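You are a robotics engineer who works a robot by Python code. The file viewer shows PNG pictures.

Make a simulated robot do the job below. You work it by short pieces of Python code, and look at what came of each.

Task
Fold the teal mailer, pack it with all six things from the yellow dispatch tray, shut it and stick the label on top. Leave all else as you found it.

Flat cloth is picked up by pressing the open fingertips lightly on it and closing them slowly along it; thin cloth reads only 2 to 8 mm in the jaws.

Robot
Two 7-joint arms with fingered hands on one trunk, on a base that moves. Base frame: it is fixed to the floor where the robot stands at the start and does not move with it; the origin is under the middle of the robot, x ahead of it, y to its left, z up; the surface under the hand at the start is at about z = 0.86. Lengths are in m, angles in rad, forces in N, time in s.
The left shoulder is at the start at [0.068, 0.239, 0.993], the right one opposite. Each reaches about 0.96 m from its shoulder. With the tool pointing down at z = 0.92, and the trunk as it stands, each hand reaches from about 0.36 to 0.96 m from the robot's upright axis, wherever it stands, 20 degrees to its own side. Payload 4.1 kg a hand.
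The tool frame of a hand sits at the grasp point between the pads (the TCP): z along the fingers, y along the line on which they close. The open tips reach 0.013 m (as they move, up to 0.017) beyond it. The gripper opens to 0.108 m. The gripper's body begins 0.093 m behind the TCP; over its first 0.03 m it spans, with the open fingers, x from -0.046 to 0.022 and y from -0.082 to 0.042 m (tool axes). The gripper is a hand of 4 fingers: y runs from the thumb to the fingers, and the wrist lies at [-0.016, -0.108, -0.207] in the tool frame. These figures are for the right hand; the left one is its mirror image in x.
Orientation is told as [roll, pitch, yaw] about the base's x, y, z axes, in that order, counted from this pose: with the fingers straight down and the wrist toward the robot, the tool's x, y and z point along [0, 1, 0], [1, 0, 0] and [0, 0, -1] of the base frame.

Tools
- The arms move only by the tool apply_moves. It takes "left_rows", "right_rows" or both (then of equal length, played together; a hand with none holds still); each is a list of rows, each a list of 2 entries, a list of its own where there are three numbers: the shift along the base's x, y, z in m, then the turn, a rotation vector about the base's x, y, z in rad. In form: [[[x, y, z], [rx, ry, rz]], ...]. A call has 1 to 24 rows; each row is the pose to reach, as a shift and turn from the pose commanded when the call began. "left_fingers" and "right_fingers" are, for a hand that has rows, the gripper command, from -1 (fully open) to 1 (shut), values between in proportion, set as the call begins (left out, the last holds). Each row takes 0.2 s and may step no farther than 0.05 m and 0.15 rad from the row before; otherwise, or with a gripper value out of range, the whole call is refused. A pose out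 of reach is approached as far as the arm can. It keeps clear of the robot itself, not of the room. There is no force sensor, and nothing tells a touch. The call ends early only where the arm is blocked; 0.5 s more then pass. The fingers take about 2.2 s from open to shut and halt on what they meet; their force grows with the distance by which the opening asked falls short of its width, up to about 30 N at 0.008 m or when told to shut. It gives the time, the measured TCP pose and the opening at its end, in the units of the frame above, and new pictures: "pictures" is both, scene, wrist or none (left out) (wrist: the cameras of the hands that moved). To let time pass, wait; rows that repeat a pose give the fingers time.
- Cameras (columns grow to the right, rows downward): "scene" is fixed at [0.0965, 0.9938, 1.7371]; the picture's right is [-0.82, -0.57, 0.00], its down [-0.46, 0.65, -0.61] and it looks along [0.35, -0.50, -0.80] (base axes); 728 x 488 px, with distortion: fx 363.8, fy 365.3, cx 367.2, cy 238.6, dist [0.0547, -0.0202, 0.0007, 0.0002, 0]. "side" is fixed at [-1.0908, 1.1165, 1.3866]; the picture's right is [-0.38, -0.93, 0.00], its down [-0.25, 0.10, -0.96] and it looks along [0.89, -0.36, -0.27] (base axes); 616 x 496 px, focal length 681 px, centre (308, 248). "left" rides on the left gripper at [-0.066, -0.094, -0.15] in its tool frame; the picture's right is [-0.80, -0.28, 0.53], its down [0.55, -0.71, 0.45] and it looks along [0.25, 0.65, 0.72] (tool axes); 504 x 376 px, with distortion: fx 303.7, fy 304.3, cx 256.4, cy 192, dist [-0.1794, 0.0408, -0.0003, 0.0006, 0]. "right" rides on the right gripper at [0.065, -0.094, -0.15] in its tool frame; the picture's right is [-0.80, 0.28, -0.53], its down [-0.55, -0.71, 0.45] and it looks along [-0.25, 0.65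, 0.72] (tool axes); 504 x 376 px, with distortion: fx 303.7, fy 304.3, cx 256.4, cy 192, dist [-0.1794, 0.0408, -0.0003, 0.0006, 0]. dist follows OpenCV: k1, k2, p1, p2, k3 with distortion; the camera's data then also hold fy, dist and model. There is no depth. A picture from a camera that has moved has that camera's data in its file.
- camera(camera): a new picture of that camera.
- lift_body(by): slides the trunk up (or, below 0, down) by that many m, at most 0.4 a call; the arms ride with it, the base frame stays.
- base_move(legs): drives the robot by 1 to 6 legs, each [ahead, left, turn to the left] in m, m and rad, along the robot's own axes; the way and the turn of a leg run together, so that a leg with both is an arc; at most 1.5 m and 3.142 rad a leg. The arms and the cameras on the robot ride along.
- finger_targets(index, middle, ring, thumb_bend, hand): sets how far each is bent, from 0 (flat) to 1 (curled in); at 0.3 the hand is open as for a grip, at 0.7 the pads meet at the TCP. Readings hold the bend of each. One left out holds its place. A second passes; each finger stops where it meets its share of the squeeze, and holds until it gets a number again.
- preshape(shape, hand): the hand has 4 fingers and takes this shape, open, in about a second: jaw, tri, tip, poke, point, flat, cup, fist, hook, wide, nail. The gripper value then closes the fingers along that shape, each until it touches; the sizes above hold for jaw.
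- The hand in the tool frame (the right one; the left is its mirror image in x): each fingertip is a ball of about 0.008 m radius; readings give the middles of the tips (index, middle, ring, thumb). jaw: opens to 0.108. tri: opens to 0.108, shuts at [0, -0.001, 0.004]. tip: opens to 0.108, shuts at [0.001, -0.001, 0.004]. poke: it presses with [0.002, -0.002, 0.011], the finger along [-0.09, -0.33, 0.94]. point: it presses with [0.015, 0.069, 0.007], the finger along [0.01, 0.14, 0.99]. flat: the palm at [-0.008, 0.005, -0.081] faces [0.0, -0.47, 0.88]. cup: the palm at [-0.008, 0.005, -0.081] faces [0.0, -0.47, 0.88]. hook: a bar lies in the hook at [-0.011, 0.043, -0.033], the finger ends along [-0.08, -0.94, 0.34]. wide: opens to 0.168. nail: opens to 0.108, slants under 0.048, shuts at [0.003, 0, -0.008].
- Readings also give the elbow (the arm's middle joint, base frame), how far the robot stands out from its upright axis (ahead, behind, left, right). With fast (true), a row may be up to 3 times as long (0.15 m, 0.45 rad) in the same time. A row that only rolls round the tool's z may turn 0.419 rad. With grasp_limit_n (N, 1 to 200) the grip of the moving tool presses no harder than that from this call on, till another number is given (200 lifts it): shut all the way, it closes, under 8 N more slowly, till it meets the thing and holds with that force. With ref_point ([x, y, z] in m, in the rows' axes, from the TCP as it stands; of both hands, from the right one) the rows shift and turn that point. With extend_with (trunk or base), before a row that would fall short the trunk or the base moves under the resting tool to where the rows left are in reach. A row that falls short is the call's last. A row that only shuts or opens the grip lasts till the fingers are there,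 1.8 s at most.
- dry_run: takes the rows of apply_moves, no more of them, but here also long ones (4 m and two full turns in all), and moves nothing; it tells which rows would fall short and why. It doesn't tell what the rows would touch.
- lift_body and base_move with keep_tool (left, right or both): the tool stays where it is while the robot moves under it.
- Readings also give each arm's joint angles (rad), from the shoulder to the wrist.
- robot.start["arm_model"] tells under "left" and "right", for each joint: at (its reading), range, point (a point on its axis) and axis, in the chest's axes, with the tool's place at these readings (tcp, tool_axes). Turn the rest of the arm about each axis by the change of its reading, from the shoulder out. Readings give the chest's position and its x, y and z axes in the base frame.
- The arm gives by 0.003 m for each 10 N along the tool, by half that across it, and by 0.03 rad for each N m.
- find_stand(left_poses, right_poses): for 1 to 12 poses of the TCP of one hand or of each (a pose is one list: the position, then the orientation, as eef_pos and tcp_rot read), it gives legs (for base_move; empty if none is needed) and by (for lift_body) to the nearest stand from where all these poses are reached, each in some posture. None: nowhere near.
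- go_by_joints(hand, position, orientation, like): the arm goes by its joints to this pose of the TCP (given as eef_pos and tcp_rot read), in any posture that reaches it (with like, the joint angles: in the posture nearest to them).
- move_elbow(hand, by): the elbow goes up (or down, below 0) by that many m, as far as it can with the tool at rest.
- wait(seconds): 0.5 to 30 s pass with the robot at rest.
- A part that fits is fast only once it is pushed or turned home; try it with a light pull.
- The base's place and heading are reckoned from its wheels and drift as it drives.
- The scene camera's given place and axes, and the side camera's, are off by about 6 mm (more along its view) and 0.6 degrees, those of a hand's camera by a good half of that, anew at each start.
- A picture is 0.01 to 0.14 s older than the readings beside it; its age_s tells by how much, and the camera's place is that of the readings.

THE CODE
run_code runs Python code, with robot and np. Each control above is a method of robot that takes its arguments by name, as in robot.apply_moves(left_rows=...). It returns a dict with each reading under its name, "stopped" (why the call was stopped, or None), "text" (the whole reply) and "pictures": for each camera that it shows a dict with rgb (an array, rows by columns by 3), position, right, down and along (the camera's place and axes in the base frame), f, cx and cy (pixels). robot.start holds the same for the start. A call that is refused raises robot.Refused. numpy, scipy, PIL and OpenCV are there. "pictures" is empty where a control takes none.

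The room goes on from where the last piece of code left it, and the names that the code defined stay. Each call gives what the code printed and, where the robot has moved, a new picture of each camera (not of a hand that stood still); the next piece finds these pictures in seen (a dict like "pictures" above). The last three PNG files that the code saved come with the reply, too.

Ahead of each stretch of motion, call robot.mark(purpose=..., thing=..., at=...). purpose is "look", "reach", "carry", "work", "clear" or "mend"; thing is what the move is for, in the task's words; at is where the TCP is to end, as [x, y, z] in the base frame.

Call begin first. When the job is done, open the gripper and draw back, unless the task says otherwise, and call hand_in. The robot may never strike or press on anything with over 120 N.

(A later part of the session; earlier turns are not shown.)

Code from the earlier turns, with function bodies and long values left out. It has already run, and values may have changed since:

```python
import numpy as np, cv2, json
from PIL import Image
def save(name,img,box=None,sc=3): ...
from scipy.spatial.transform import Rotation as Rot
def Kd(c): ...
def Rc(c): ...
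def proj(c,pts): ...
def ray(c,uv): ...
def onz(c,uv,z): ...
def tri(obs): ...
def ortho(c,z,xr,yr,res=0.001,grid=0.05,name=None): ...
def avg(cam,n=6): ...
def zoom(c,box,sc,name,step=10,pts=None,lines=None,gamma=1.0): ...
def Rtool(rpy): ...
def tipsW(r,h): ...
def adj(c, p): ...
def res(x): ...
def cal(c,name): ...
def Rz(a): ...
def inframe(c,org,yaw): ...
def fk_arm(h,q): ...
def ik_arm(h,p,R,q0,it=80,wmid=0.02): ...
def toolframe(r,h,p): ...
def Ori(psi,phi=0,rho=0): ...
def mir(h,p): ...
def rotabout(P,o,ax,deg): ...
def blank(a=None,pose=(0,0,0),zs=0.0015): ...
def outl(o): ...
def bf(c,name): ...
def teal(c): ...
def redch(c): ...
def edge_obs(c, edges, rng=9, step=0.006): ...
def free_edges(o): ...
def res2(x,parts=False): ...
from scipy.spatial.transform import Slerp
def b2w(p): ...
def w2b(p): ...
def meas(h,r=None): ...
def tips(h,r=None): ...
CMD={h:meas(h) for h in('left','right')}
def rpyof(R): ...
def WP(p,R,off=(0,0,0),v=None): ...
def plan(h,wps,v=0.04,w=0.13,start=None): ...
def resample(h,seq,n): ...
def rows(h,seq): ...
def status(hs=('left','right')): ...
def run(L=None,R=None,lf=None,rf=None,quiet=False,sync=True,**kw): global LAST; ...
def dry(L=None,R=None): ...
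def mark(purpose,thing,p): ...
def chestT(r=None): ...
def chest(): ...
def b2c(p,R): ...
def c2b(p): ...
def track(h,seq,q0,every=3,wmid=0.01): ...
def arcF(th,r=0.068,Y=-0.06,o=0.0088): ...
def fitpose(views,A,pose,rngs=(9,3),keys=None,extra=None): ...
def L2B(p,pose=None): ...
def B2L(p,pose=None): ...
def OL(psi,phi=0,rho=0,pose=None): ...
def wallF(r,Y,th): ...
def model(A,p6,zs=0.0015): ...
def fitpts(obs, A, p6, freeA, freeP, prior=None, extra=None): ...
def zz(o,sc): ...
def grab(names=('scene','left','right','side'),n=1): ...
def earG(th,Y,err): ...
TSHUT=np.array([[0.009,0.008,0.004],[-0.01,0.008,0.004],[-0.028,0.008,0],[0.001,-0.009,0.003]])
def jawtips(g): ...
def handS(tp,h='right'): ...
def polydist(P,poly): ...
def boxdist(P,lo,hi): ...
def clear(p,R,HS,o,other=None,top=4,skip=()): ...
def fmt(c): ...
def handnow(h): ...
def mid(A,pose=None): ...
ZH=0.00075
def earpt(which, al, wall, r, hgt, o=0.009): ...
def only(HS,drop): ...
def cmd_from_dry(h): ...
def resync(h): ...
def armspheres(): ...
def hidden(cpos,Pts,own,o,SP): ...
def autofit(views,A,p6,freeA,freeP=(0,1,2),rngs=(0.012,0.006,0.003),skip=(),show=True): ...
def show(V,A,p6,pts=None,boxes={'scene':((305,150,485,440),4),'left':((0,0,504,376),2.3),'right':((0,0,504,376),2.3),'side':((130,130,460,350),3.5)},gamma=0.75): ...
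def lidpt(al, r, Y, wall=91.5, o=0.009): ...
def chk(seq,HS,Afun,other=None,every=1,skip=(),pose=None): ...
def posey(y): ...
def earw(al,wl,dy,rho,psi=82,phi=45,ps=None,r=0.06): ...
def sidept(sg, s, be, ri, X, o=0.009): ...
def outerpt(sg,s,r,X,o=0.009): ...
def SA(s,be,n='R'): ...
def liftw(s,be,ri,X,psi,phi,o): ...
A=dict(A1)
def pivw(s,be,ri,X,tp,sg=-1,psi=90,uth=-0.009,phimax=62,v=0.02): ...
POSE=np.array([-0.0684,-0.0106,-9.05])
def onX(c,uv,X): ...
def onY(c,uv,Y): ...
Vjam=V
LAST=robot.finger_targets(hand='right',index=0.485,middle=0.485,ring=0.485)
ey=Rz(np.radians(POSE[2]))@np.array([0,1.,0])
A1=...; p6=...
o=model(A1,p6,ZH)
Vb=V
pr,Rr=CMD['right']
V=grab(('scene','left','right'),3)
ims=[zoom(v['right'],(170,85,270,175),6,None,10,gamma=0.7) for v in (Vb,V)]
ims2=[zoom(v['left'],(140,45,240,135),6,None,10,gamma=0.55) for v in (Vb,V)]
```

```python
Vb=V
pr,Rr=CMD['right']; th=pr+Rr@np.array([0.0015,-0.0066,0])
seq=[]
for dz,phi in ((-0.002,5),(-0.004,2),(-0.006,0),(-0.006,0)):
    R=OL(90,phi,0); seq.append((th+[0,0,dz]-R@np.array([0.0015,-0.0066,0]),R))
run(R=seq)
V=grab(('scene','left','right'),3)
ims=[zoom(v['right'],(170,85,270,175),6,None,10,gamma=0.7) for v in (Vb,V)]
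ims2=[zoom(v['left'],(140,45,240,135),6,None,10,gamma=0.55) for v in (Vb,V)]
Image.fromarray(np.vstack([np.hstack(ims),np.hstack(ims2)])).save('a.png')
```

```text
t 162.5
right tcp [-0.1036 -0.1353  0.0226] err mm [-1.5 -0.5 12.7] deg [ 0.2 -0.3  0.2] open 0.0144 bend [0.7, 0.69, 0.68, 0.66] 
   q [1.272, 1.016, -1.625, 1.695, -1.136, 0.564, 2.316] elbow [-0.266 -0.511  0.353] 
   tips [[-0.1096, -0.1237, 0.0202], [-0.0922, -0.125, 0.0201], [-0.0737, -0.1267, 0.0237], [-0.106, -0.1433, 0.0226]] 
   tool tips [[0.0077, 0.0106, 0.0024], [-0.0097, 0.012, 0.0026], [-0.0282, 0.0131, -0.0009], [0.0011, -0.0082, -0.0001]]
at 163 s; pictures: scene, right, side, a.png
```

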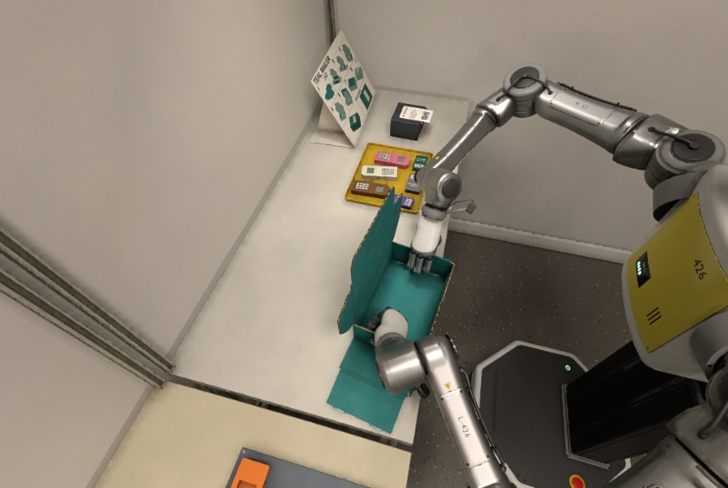

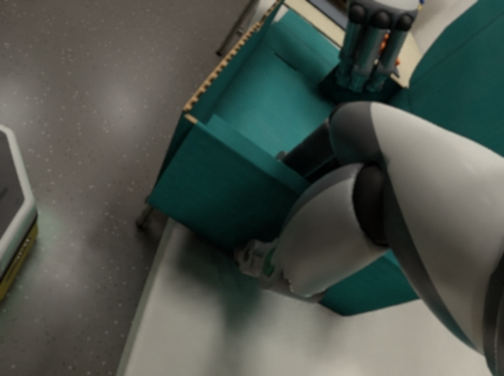

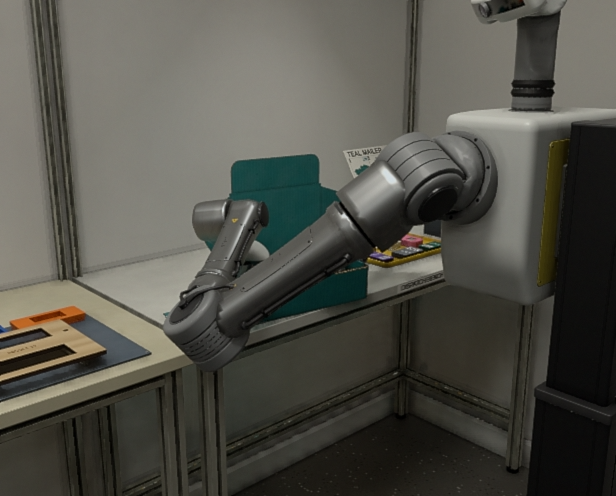

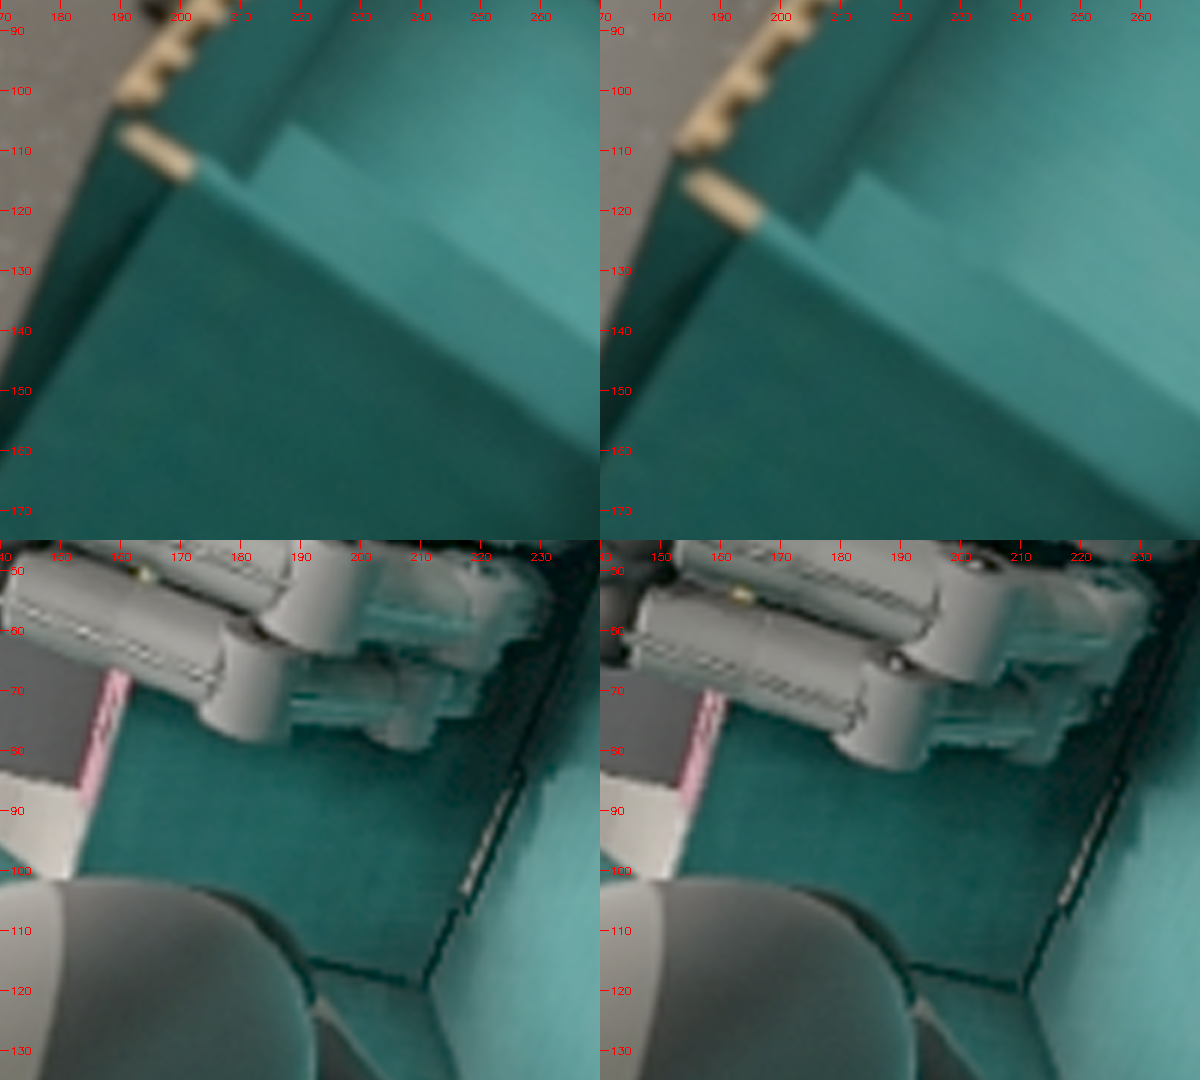

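```python
Vb=V
pr,Rr=CMD['right']
run(R=[(pr+[0,0,0.006],Rr),(pr+[0,0,0.0115],Rr)],quiet=True)
LAST=robot.finger_targets(hand='right',index=0.6,middle=0.6,ring=0.6); status(('right',))
print(np.array([B2L(t) for t in tips('right')]).round(4))
V=grab(('scene','left','right'),3)
ims=[zoom(v['right'],(160,85,260,175),6,None,10,gamma=0.7) for v in (Vb,V)]
ims2=[zoom(v['left'],(140,45,240,135),6,None,10,gamma=0.55) for v in (Vb,V)]
Image.fromarray(np.vstack([np.hstack(ims),np.hstack(ims2)])).save('a.png')
```

```text
right tcp [-0.102  -0.1343  0.022 ] err mm [0.1 0.4 0.6] deg [-0.1 -0.2  0.1] open 0.0261 bend [0.56, 0.58, 0.59, 0.63] 
   q [1.281, 1.019, -1.634, 1.703, -1.147, 0.562, 2.334] elbow [-0.262 -0.509  0.357] 
   tips [[-0.1037, -0.1035, 0.0223], [-0.0878, -0.1094, 0.0214], [-0.0702, -0.1149, 0.023], [-0.1041, -0.1443, 0.0213]] 
   tool tips [[0.0065, 0.0302, -0.0004], [-0.0101, 0.0268, 0.0006], [-0.0284, 0.0242, -0.001], [0.0005, -0.0102, 0.0007]]
[[-0.0202 -0.0973  0.0223]
 [-0.0036 -0.1007  0.0214]
 [ 0.0147 -0.1032  0.023 ]
 [-0.0142 -0.1377  0.0213]]
at 165 s; pictures: scene, right, side, a.png
```

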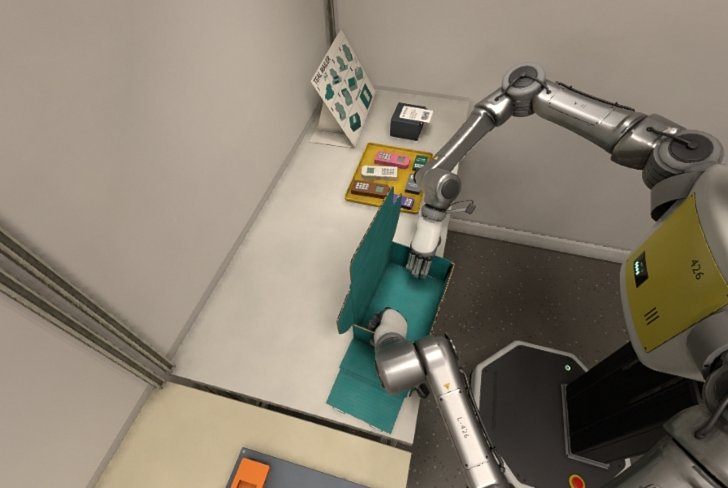

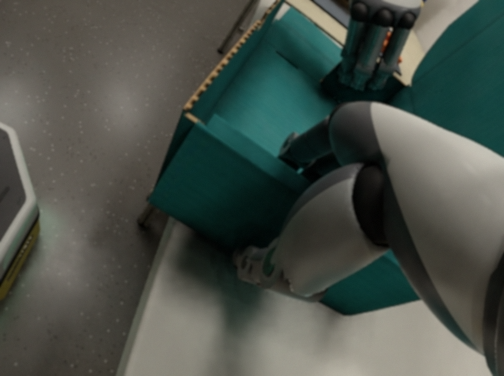

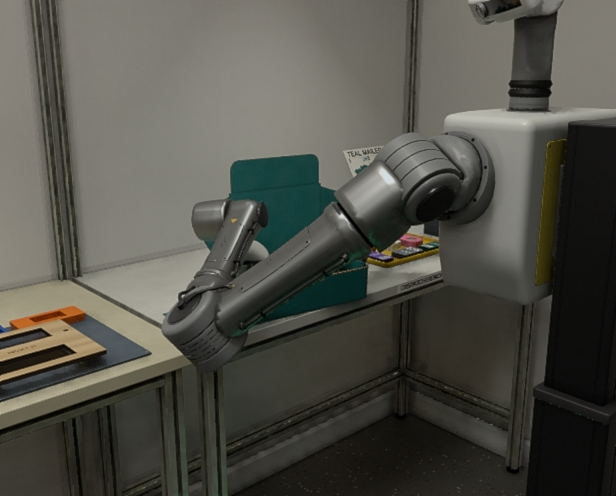

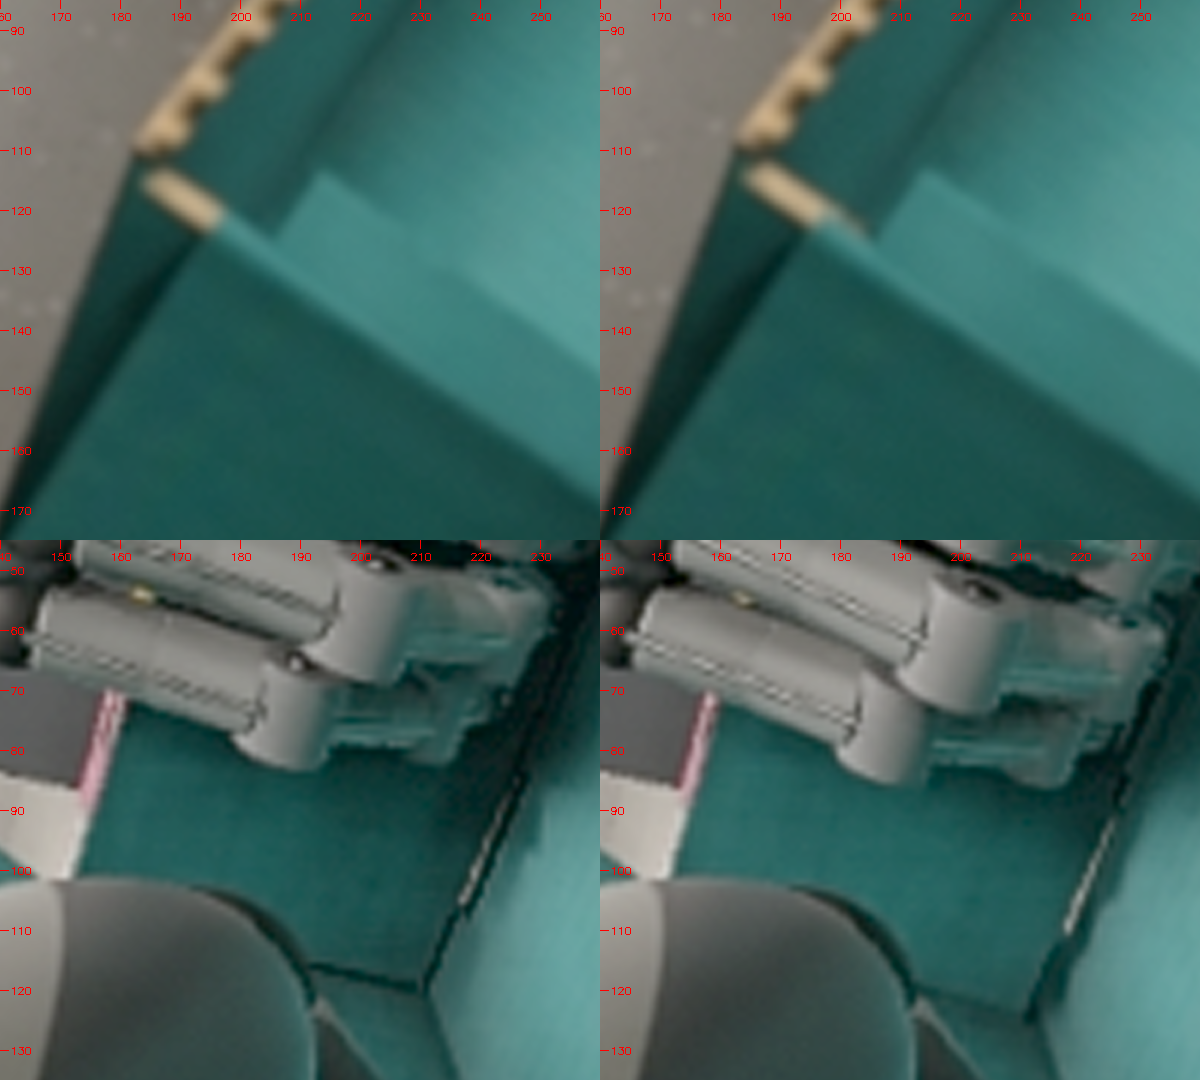

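```python
pr,Rr=CMD['right']; th=pr+Rr@np.array([0.0015,-0.009,0]); R4=OL(90,4,0); p4=th-R4@np.array([0.0015,-0.009,0])
mark('work','right inner wall of the mailer (hold against the ears)',p4)
run(R=[(p4,R4),(p4,R4),(p4+[0,0,-0.002],R4),(p4+[0,0,-0.004],R4)],rf=1)
V=grab(('scene','left','right'),3)
A.update(SA(91,180)); A.update(s1R=65,s2R=114,B=90,F=85)
A1,p6=autofit(list(V.values()),A,list(POSE),['F','B','lid','sR','eBL'],freeP=(0,1,2),rngs=(0.008,0.005,0.003),skip=('eFR','eBR','iR','slotR1','slotR-1'))
ims=[zoom(v['right'],(160,85,260,175),6,None,10,gamma=0.7) for v in (Vb,V)]
ims2=[zoom(v['left'],(140,45,240,135),6,None,10,gamma=0.55) for v in (Vb,V)]
Image.fromarray(np.vstack([np.hstack(ims),np.hstack(ims2)])).save('a.png')
print(np.array([B2L(t,p6[:3]) for t in tips('right')]).round(4)); print(np.array([B2L(t,p6[:3]) for t in tips('left')]).round(4))
```

```text
t 166.0
right tcp [-0.1017 -0.1362  0.0172] err mm [ 0.4 -1.4 -0.8] deg [-0.3  0.2  0.1] open 0.0247 bend [0.66, 0.64, 0.61, 0.81] 
   q [1.203, 1.035, -1.576, 1.698, -1.087, 0.543, 2.229] elbow [-0.273 -0.522  0.338] 
   tips [[-0.1074, -0.119, 0.0162], [-0.0881, -0.1197, 0.0174], [-0.0705, -0.1201, 0.0192], [-0.1043, -0.1383, 0.0188]] 
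   tool tips [[0.0083, 0.016, 0.002], [-0.0109, 0.0184, 0.001], [-0.0283, 0.0209, -0.0007], [0.0022, -0.0023, -0.0018]]
{'F': 86.1, 'eBL': 93.3, 'B': 89.5, 'eBR': 90.0, 'lid': 1.4, 'eFR': 91.0, 'sR': 91.8, 's1R': 65.0, 's2R': 114.0, 'sL': 0.0} [-0.0655 -0.0032 -8.258   0.      0.      0.    ] med 0.27 {'F': 17, 'tuck': 35, 'wL': 43, 'eBL': 21, 'iL': 37, 'sL': 13, 'slotL1': 6, 'slotL-1': 9, 'wR': 36, 'sR': 24}
[[-0.0248 -0.1207  0.0162]
 [-0.0056 -0.1186  0.0174]
 [ 0.0118 -0.1164  0.0192]
 [-0.019  -0.1393  0.0188]]
[[0.0216 0.1174 0.032 ]
 [0.0375 0.1183 0.0412]
 [0.0516 0.1193 0.0535]
 [0.0291 0.1324 0.0361]]
at 166 s; pictures: scene, right, side, a.png
```

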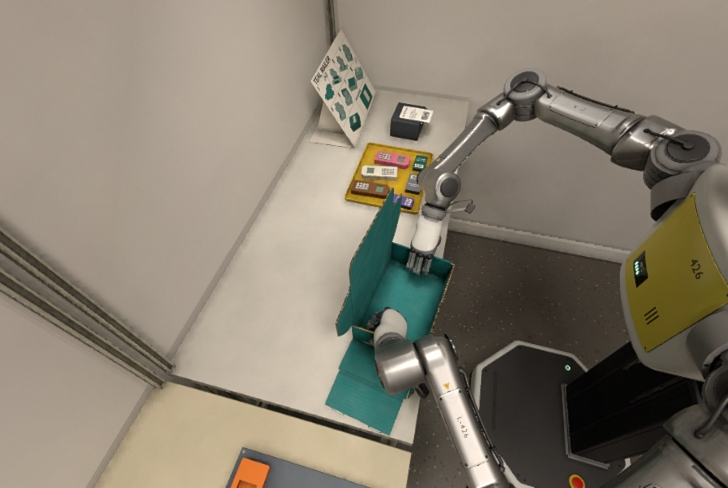

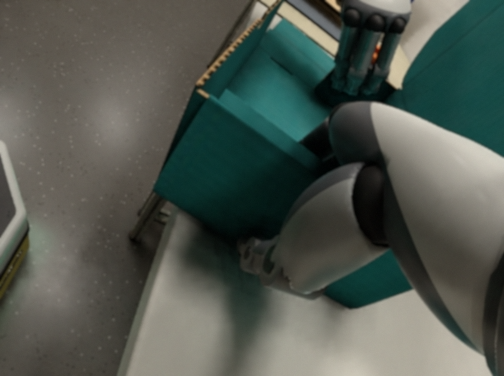

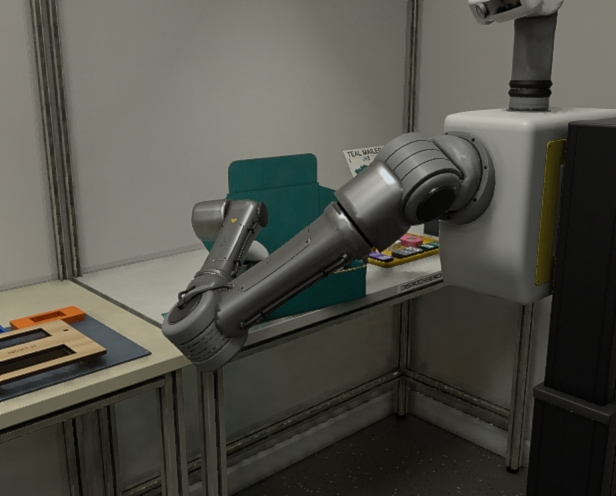

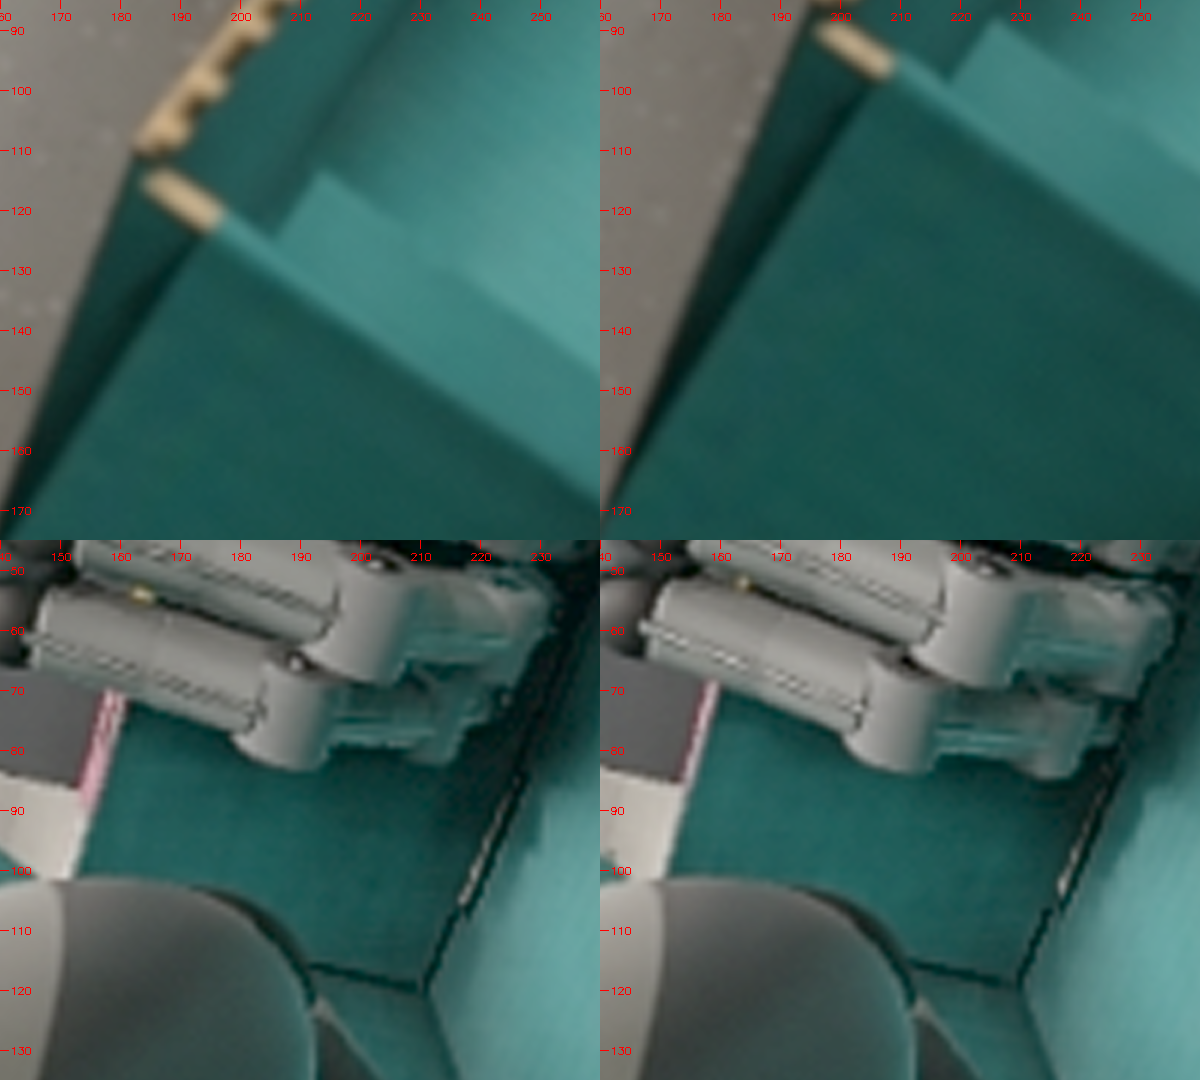

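```python
A=dict(A1); POSE=np.array(p6[:3]); A['lid']=0; A['B']=90
M=np.array([-1,1,1.]); G3=0.05; T3=jawtips(G3); HS3=handS(T3,'left'); TH3=T3[3]*M
HR=handnow('right')
arcL=[(95,-95,4,30),(115,-100,10,30),(135,-105,14,31),(153,-110,16,33),(171,-112,17,35)]
wsL=[]
for al,psi,phi,rho in arcL:
    # rho sign for the left hand: leaning toward the robot
    w=WP(L2B(earpt('BL',al,90,0.056,0.032,0.0095)),OL(psi,phi,rho),TH3,v=0.02); wsL.append(w); p=w[0]-w[1]@w[2]
    print(al,B2L(w[0]).round(3),fmt(clear(p,w[1],HS3,mid(dict(A,eBL=al)),HR,top=6)))
sL=plan('left',wsL); dry(L=sL); print(len(sL))
# press pose search
TS=TSHUT.copy(); HSS=handS(TS,'left'); o=mid(A); res=[]
for X in (-0.05,-0.058,-0.066):
  for psi in range(-120,31,15):
    for phi in (-20,-10,0,10,20,30):
      for rho in (-20,-10,0,10,20,30):
        R=OL(psi,phi,rho); tp=(TS*M)@R.T; k=tp[:,2].argmin()
        p=L2B([X,-0.1325+0.004,0.0835+0.008])-tp[k]
        Pw=p+HSS[0]@R.T; d=(np.linalg.norm(Pw[:,None]-HR[0][None],axis=2)-HSS[1][:,None]-HR[1][None]).min()
        tilt=np.degrees(np.arccos(-R[2,2])); res.append((round(d*1000),round(tilt),X,psi,phi,rho,k))
for tl in (10,15,22,30):
    print(tl,sorted([r for r in res if r[1]<=tl],reverse=True)[:8])
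```

```text
95 [0.028 0.134 0.033] eBL/thT:1 base/idxT:21 table/idxT:23 sL/thT:23 B/ringT:34 lid/ringM:41
115 [0.029 0.114 0.033] eBL/thT:1 base/thT:23 table/thT:25 sL/thT:28 B/ringT:38 eFL/cam:38
135 [0.038 0.097 0.033] eBL/thT:1 base/thT:23 table/thT:25 eFL/cam:33 B/ringT:35 lid/ringT:38
153 [0.05  0.084 0.033] eBL/thT:1 base/thT:23 table/thT:25 B/thT:25 lid/ringT:31 eFL/cam:36
171 [0.066 0.076 0.033] eBL/thT:1 B/thT:9 lid/ringT:18 base/thT:23 table/thT:25 wL/wrist:26
every row is in reach
left fingertips at the last pose, as now bent (base frame): [[0.315, 0.641, 0.896], [0.33, 0.642, 0.905], [0.343, 0.644, 0.918], [0.324, 0.654, 0.896]]
6
code82:20: RuntimeWarning: invalid value encountered in arccos
  tilt=np.degrees(np.arccos(-R[2,2])); res.append((round(d*1000),round(tilt),X,psi,phi,rho,k))
Traceback (most recent call last):
  File "code82", line 20, in <module>
    tilt=np.degrees(np.arccos(-R[2,2])); res.append((round(d*1000),round(tilt),X,psi,phi,rho,k))
                                                                   ~~~~~^^^^^^
ValueError: cannot convert float NaN to integer
at 166 s; pictures: scene, side
```

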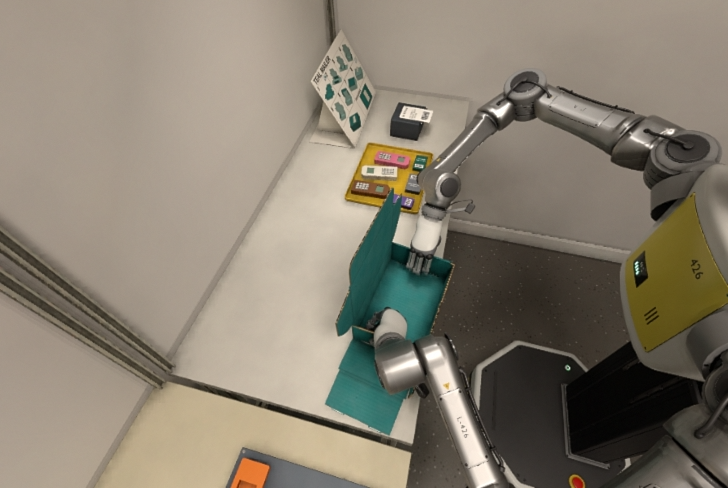

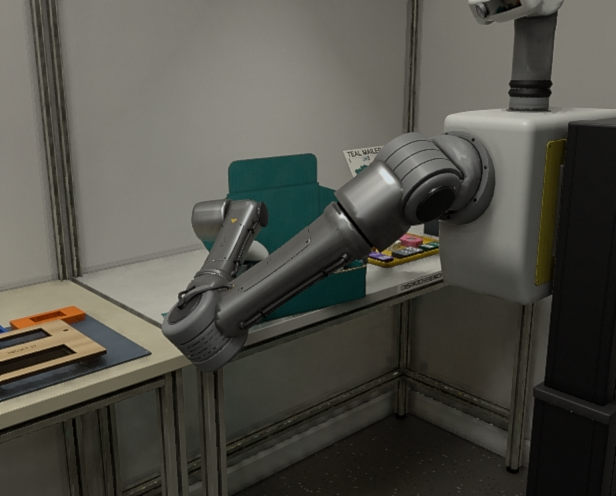

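```python
res=[]
for X in (-0.05,-0.058,-0.066):
  for psi in range(-120,31,15):
    for phi in (-20,-10,0,10,20,30):
      for rho in (-20,-10,0,10,20,30):
        R=OL(psi,phi,rho); tp=(TS*M)@R.T; k=tp[:,2].argmin()
        p=L2B([X,-0.1325+0.004,0.0835+0.008])-tp[k]
        Pw=p+HSS[0]@R.T; d=(np.linalg.norm(Pw[:,None]-HR[0][None],axis=2)-HSS[1][:,None]-HR[1][None]).min()
        tilt=np.degrees(np.arccos(np.clip(-R[2,2],-1,1))); res.append((round(d*1000),round(tilt),X,psi,phi,rho,int(k)))
for X in (-0.058,-0.066):
  for tl in (10,15,22,32):
    print(tl,sorted([r for r in res if r[1]<=tl and r[2]==X],reverse=True)[:6])
```

```text
10 [(-6, 10, -0.058, -120, 0, -10, 1), (-6, 0, -0.058, 30, 0, 0, 0), (-8, 0, -0.058, 15, 0, 0, 0), (-9, 10, -0.058, -120, 10, 0, 3), (-10, 10, -0.058, 30, 0, 10, 0), (-10, 10, -0.058, 15, 0, 10, 0)]
15 [(-5, 14, -0.058, -120, 10, 10, 3), (-5, 14, -0.058, -120, -10, -10, 1), (-6, 10, -0.058, -120, 0, -10, 1), (-6, 0, -0.058, 30, 0, 0, 0), (-8, 14, -0.058, -105, 10, 10, 3), (-8, 0, -0.058, 15, 0, 0, 0)]
22 [(1, 20, -0.058, -120, 0, -20, 2), (1, 20, -0.058, -120, -20, 0, 1), (0, 22, -0.058, -120, 10, -20, 2), (-1, 22, -0.058, -120, -10, -20, 2), (-3, 22, -0.058, -120, 20, 10, 3), (-5, 22, -0.058, -105, 10, -20, 2)]
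32 [(1, 20, -0.058, -120, 0, -20, 2), (1, 20, -0.058, -120, -20, 0, 1), (0, 28, -0.058, -120, -20, -20, 2), (0, 22, -0.058, -120, 10, -20, 2), (-1, 22, -0.058, -120, -10, -20, 2), (-2, 28, -0.058, -120, 20, 20, 3)]
10 [(2, 10, -0.066, -120, 0, -10, 1), (1, 0, -0.066, 30, 0, 0, 0), (-1, 10, -0.066, -120, 10, 0, 3), (-3, 10, -0.066, 30, 0, 10, 0), (-3, 10, -0.066, 15, 0, 10, 0), (-3, 0, -0.066, 15, 0, 0, 0)]
15 [(2, 14, -0.066, -120, 10, 10, 3), (2, 14, -0.066, -120, -10, -10, 1), (2, 10, -0.066, -120, 0, -10, 1), (1, 0, -0.066, 30, 0, 0, 0), (-1, 10, -0.066, -120, 10, 0, 3), (-3, 14, -0.066, -105, 10, 10, 3)]
22 [(9, 20, -0.066, -120, -20, 0, 1), (7, 22, -0.066, -120, 10, -20, 2), (7, 20, -0.066, -120, 0, -20, 2), (6, 22, -0.066, -120, -10, -20, 2), (3, 22, -0.066, -120, -20, -10, 1), (2, 22, -0.066, -105, 10, -20, 2)]
32 [(9, 20, -0.066, -120, -20, 0, 1), (7, 22, -0.066, -120, 10, -20, 2), (7, 20, -0.066, -120, 0, -20, 2), (6, 28, -0.066, -120, -20, -20, 2), (6, 22, -0.066, -120, -10, -20, 2), (5, 28, -0.066, -120, 20, 20, 3)]
at 166 s; pictures: none, as the robot has not moved
```

```python
tpR=np.array(LAST['right_fingertips']); HSR=handS(tpR); pc=np.array([0.0,0.007,0.0]); pr,Rr=meas('right'); PC=pr+Rr@pc
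for phiR,rhoR in ((25,0),(25,-8)):
    Rn=OL(90,phiR,rhoR); pn=PC-Rn@pc; HRn=(pn+HSR[0]@Rn.T,HSR[1])
    print('R',phiR,rhoR,fmt(clear(pn,Rn,HSR,mid(A),None,top=8)))
    res=[]
    for X in (-0.058,-0.066):
      for psi in range(-120,31,15):
        for phi in (-10,0,10,20,30):
          for rho in (-20,-10,0,10,20,30):
            R=OL(psi,phi,rho); tp=(TS*M)@R.T; k=tp[:,2].argmin()
            p=L2B([X,-0.1325+0.004,0.0835+0.008])-tp[k]
            Pw=p+HSS[0]@R.T; d=(np.linalg.norm(Pw[:,None]-HRn[0][None],axis=2)-HSS[1][:,None]-HRn[1][None]).min()
            tilt=np.degrees(np.arccos(np.clip(-R[2,2],-1,1))); res.append((round(d*1000),round(tilt),X,psi,phi,rho,int(k)))
    for X in (-0.058,-0.066):
      for kk in (0,1,3):
        print(kk,sorted([r for r in res if r[1]<=23 and r[2]==X and r[6]==kk],reverse=True)[:5])
```

```text
R 25 0 iR/idxP:-11 eFR/idxP:-7 sR/idxP:-7 eBR/ringP:2 base/thT:7 table/thT:7 wR/palm:50 F/idxP:51
0 [(6, 0, -0.058, 30, 0, 0, 0), (5, 10, -0.058, 30, -10, 0, 0), (3, 0, -0.058, 15, 0, 0, 0), (2, 10, -0.058, 30, 0, 10, 0), (1, 22, -0.058, -15, 10, 20, 0)]
1 [(-4, 10, -0.058, 0, 0, -10, 1), (-6, 14, -0.058, -120, -10, -10, 1), (-7, 10, -0.058, 15, 0, -10, 1), (-7, 10, -0.058, -15, 0, -10, 1), (-8, 10, -0.058, 30, 0, -10, 1)]
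3 [(-4, 22, -0.058, 30, 20, -10, 3), (-4, 20, -0.058, 30, 20, 0, 3), (-4, 14, -0.058, 30, 10, -10, 3), (-5, 22, -0.058, 30, 20, 10, 3), (-5, 10, -0.058, 30, 10, 0, 3)]
0 [(11, 0, -0.066, 30, 0, 0, 0), (9, 10, -0.066, 30, -10, 0, 0), (8, 22, -0.066, -15, 10, 20, 0), (8, 0, -0.066, 15, 0, 0, 0), (7, 10, -0.066, 30, 0, 10, 0)]
1 [(2, 14, -0.066, -120, -10, -10, 1), (2, 10, -0.066, 0, 0, -10, 1), (0, 10, -0.066, 15, 0, -10, 1), (0, 10, -0.066, -120, 0, -10, 1), (-1, 10, -0.066, 30, 0, -10, 1)]
3 [(3, 22, -0.066, 30, 20, -10, 3), (2, 20, -0.066, 30, 20, 0, 3), (2, 14, -0.066, 30, 10, -10, 3), (1, 22, -0.066, 15, 20, -10, 3), (1, 10, -0.066, 30, 10, 0, 3)]
R 25 -8 iR/idxP:-12 eFR/idxP:-8 sR/idxP:-8 eBR/ringT:1 base/thT:7 table/thT:7 F/palm:42 wR/palm:63
0 [(-2, 10, -0.058, 30, -10, 0, 0), (-2, 0, -0.058, 30, 0, 0, 0), (-4, 14, -0.058, 30, -10, 10, 0), (-4, 0, -0.058, 15, 0, 0, 0), (-5, 22, -0.058, -45, 10, 20, 0)]
1 [(-10, 10, -0.058, -15, 0, -10, 1), (-13, 10, -0.058, 0, 0, -10, 1), (-14, 14, -0.058, -15, -10, -10, 1), (-14, 10, -0.058, -30, 0, -10, 1), (-14, 10, -0.058, -75, 0, -10, 1)]
3 [(-10, 22, -0.058, 30, 20, -10, 3), (-11, 22, -0.058, 30, 20, 10, 3), (-11, 20, -0.058, 30, 20, 0, 3), (-11, 14, -0.058, 30, 10, 10, 3), (-11, 14, -0.058, 30, 10, -10, 3)]
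0 [(3, 0, -0.066, 30, 0, 0, 0), (2, 10, -0.066, 30, -10, 0, 0), (0, 22, -0.066, -30, 10, 20, 0), (0, 0, -0.066, 15, 0, 0, 0), (-1, 10, -0.066, 30, 0, 10, 0)]
1 [(-7, 10, -0.066, 0, 0, -10, 1), (-8, 10, -0.066, -15, 0, -10, 1), (-9, 10, -0.066, 15, 0, -10, 1), (-10, 14, -0.066, -120, -10, -10, 1), (-11, 14, -0.066, 0, -10, -10, 1)]
3 [(-6, 22, -0.066, 30, 20, 10, 3), (-6, 22, -0.066, 30, 20, -10, 3), (-6, 20, -0.066, 30, 20, 0, 3), (-7, 14, -0.066, 30, 10, 10, 3), (-7, 14, -0.066, 30, 10, -10, 3)]
at 166 s; pictures: none, as the robot has not moved
```

```python
pc=np.array([-0.004,0.007,0.0]); PC=pr+Rr@pc
for phiR,rhoR in ((6,12),):
    Rn=OL(90,phiR,rhoR); pn=PC-Rn@pc; HRn=(pn+HSR[0]@Rn.T,HSR[1])
    print('R',phiR,rhoR,fmt(clear(pn,Rn,HSR,mid(A),None,top=10)))
    dry(R=plan('right',[WP(pn,Rn)]))
    for psi,phi,rho,k,X in ((25,0,0,0,-0.054),(25,0,5,0,-0.054),(25,8,0,0,-0.056),(-90,0,-6,2,-0.05),(-90,10,-6,2,-0.05),(-90,-5,-6,2,-0.054),(-100,-5,-6,2,-0.054),(-90,0,0,1,-0.058),(-90,0,8,0,-0.07),(-60,0,8,0,-0.066),(-30,0,8,0,-0.062),(0,0,8,0,-0.06)):
        R=OL(psi,phi,rho); tp=(TS*M)@R.T; p=L2B([X,-0.1325+0.004,0.0835+0.008])-tp[k]
        print((psi,phi,rho),np.array([B2L(p+t) for t in tp]).round(3).tolist(),fmt(clear(p,R,HSS,mid(A),HRn,top=5)))
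```

```text
R 6 12 iR/idxT:-4 eFR/idxT:-1 sR/thT:-1 eBR/ringT:5 base/ringT:5 table/ringT:7 wR/palm:22 lid/palm:31 B/palm:36 F/idxT:51
every row is in reach
right fingertips at the last pose, as now bent (base frame): [[0.282, 0.459, 0.879], [0.299, 0.465, 0.877], [0.316, 0.472, 0.875], [0.292, 0.442, 0.88]]
(25, 0, 0) [[-0.054, -0.129, 0.092], [-0.062, -0.111, 0.092], [-0.07, -0.095, 0.096], [-0.073, -0.128, 0.092]] iR/idxT:2 sR/idxT:4 eFR/idxT:7 hand/idxP:7 F/thT:13
(25, 0, 5) [[-0.054, -0.129, 0.092], [-0.062, -0.111, 0.093], [-0.069, -0.095, 0.099], [-0.073, -0.129, 0.093]] iR/idxT:2 sR/idxT:4 hand/idxP:6 eFR/idxT:7 F/thT:14
(25, 8, 0) [[-0.056, -0.129, 0.092], [-0.064, -0.111, 0.092], [-0.072, -0.095, 0.095], [-0.075, -0.128, 0.09]] iR/thT:1 sR/thT:2 eFR/thT:5 F/thT:10 hand/midP:14
(-90, 0, -6) [[-0.087, -0.129, 0.091], [-0.068, -0.129, 0.089], [-0.05, -0.129, 0.092], [-0.079, -0.112, 0.092]] iR/midT:0 sR/midT:2 eFR/midT:4 F/idxT:4 hand/ringP:15
(-90, 10, -6) [[-0.087, -0.129, 0.091], [-0.068, -0.129, 0.089], [-0.05, -0.129, 0.092], [-0.079, -0.112, 0.089]] iR/midT:0 sR/midT:2 eFR/midT:4 F/idxT:4 hand/ringP:15
(-90, -5, -6) [[-0.091, -0.128, 0.091], [-0.072, -0.128, 0.089], [-0.054, -0.129, 0.092], [-0.083, -0.112, 0.093]] iR/midT:-0 sR/midT:2 F/idxT:4 eFR/midT:4 hand/ringP:19
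(-100, -5, -6) [[-0.091, -0.122, 0.091], [-0.072, -0.125, 0.089], [-0.054, -0.129, 0.092], [-0.08, -0.107, 0.093]] iR/midT:-1 sR/midT:3 F/idxT:4 eFR/midT:5 hand/ringP:23
(-90, 0, 0) [[-0.077, -0.129, 0.092], [-0.058, -0.128, 0.092], [-0.04, -0.129, 0.096], [-0.069, -0.112, 0.092]] iR/idxT:2 sR/idxT:4 eFR/idxT:6 hand/ringM:9 F/idxT:9
(-90, 0, 8) [[-0.07, -0.129, 0.092], [-0.051, -0.129, 0.094], [-0.034, -0.129, 0.101], [-0.062, -0.112, 0.094]] iR/idxT:2 sR/idxT:4 hand/ringM:5 eFR/idxT:6 F/idxT:15
(-60, 0, 8) [[-0.066, -0.129, 0.092], [-0.05, -0.119, 0.094], [-0.035, -0.11, 0.101], [-0.068, -0.11, 0.094]] hand/ringM:-4 iR/idxT:2 sR/idxT:4 eFR/idxT:6 F/thT:18
(-30, 0, 8) [[-0.062, -0.129, 0.092], [-0.053, -0.112, 0.094], [-0.044, -0.097, 0.101], [-0.073, -0.113, 0.094]] hand/midP:-2 iR/idxT:2 sR/idxT:4 eFR/idxT:7 F/thT:14
(0, 0, 8) [[-0.06, -0.129, 0.092], [-0.06, -0.11, 0.094], [-0.06, -0.092, 0.101], [-0.077, -0.121, 0.094]] hand/midP:0 iR/idxT:2 sR/idxT:4 eFR/idxT:7 F/thT:11
at 166 s; pictures: scene, side
```

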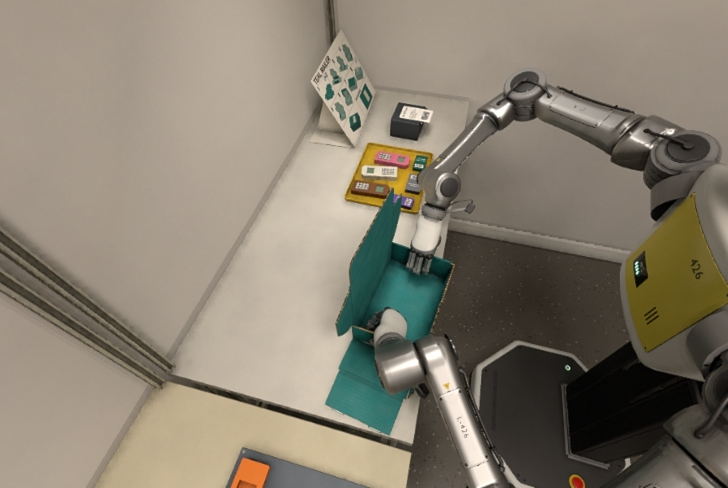

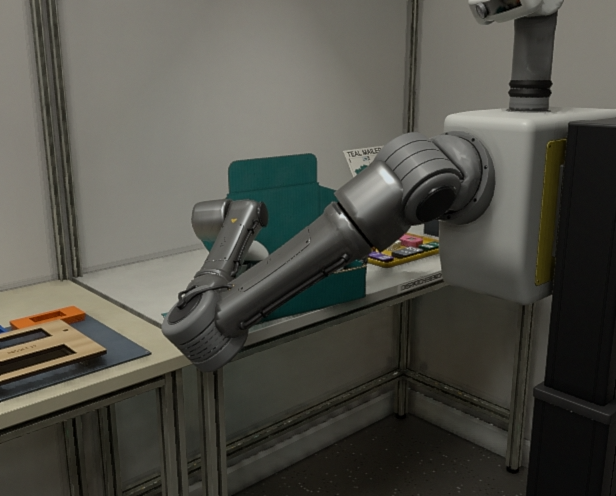

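```python
prc,Rrc=CMD['right']; PCc=prc+Rrc@pc
sR=[]
for dz,rho in ((-0.005,0),(-0.0075,3),(-0.0075,6),(-0.0075,9),(-0.007,12)):
    Rn=Ori(90-9.05,4+rho/6,rho); sR.append((PCc+[0,0,dz]-Rn@pc,Rn))
w=wsL[0]; pe=w[0]-w[1]@w[2]; pl,Rl=CMD['left']; sl=Slerp([0,1],Rot.from_matrix([Rl,w[1]]))
sL0=[(pl+(pe-pl)*t,sl(t).as_matrix()) for t in (0.25,0.45,0.65,0.85,1.0)]
sL=plan('left',wsL[1:],start=sL0[-1])
mark('work','back left ear of the mailer (crease it)',sL[-1][0])
ok=run(L=sL0,R=sR,lf=G3)
if ok: run(L=sL)
V=grab(('scene','left','right'),2)
A1,p6=autofit(list(V.values()),dict(A,eBL=168),list(POSE),['F','B','lid','sR','eBL'],freeP=(0,1,2),rngs=(0.012,0.006,0.003),skip=('eFR','eBR','iR','slotR1','slotR-1'))
show(V,A1,p6)
```

```text
t 167.5
left tcp [-0.0296  0.0967  0.037 ] err mm [1.2 2.2 1.1] deg [ 0.1 -0.2  0.1] open 0.0522 bend [0.54, 0.54, 0.56, 0.48] 
   q [0.552, 0.733, -0.531, 2.0, 1.276, -1.126, -1.072] elbow [-0.362  0.432  0.13 ] 
   tips [[-0.0426, 0.0689, 0.0313], [-0.0268, 0.0658, 0.0407], [-0.0127, 0.0649, 0.053], [-0.0157, 0.1342, 0.0345]] 
   tool tips [[-0.0093, 0.0295, 0.0035], [0.0093, 0.0296, 0.0034], [0.0276, 0.0281, -0.0003], [0.0044, -0.0398, 0.0023]]
right tcp [-0.1014 -0.1357  0.0141] err mm [ 0.6 -0.8  2.5] deg [ 0.2 -0.2  0.1] open 0.0174 bend [0.65, 0.65, 0.65, 0.67] 
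   q [1.114, 0.983, -1.485, 1.555, -0.862, 0.74, 2.077] elbow [-0.272 -0.515  0.301] 
   tips [[-0.1073, -0.1187, 0.0151], [-0.0903, -0.121, 0.0124], [-0.0718, -0.1229, 0.0106], [-0.1032, -0.138, 0.0151]] 
   tool tips [[0.0081, 0.0159, 0.0024], [-0.0092, 0.016, 0.0016], [-0.0278, 0.0168, -0.0004], [0.0016, -0.0024, -0.001]]
t 169.4
left tcp [-0.0067  0.039   0.0431] err mm [2.4 1.7 0.2] deg [-0.3 -0.1 -0.2] open 0.0536 bend [0.51, 0.51, 0.51, 0.48] 
   q [0.648, 0.606, -0.463, 1.698, 1.707, -1.189, -1.541] elbow [-0.324  0.387  0.128] 
   tips [[-0.0281, 0.0123, 0.0439], [-0.0126, 0.0074, 0.0557], [-0.0013, 0.0039, 0.0688], [0.0155, 0.0676, 0.0319]] 
   tool tips [[-0.0093, 0.0326, 0.0047], [0.0107, 0.0326, 0.0037], [0.0278, 0.0339, -0.0005], [0.0037, -0.0376, 0.0027]]
{'F': 85.5, 'eBL': 157.2, 'B': 90.9, 'eBR': 90.0, 'lid': -0.3, 'eFR': 91.0, 'sR': 81.2, 's1R': 65.0, 's2R': 114.0, 'sL': 0.0} [ -0.0568  -0.0067 -11.7228   0.       0.       0.    ] med 0.24 {'F': 30, 'tuck': 38, 'wL': 36, 'eBL': 13, 'eFL': 1, 'iL': 30, 'sL': 5, 'slotL1': 5, 'slotL-1': 5, 'wR': 21, 'sR': 10}
at 169 s; pictures: scene, right, left, side, a.png, b.png, c.png
```

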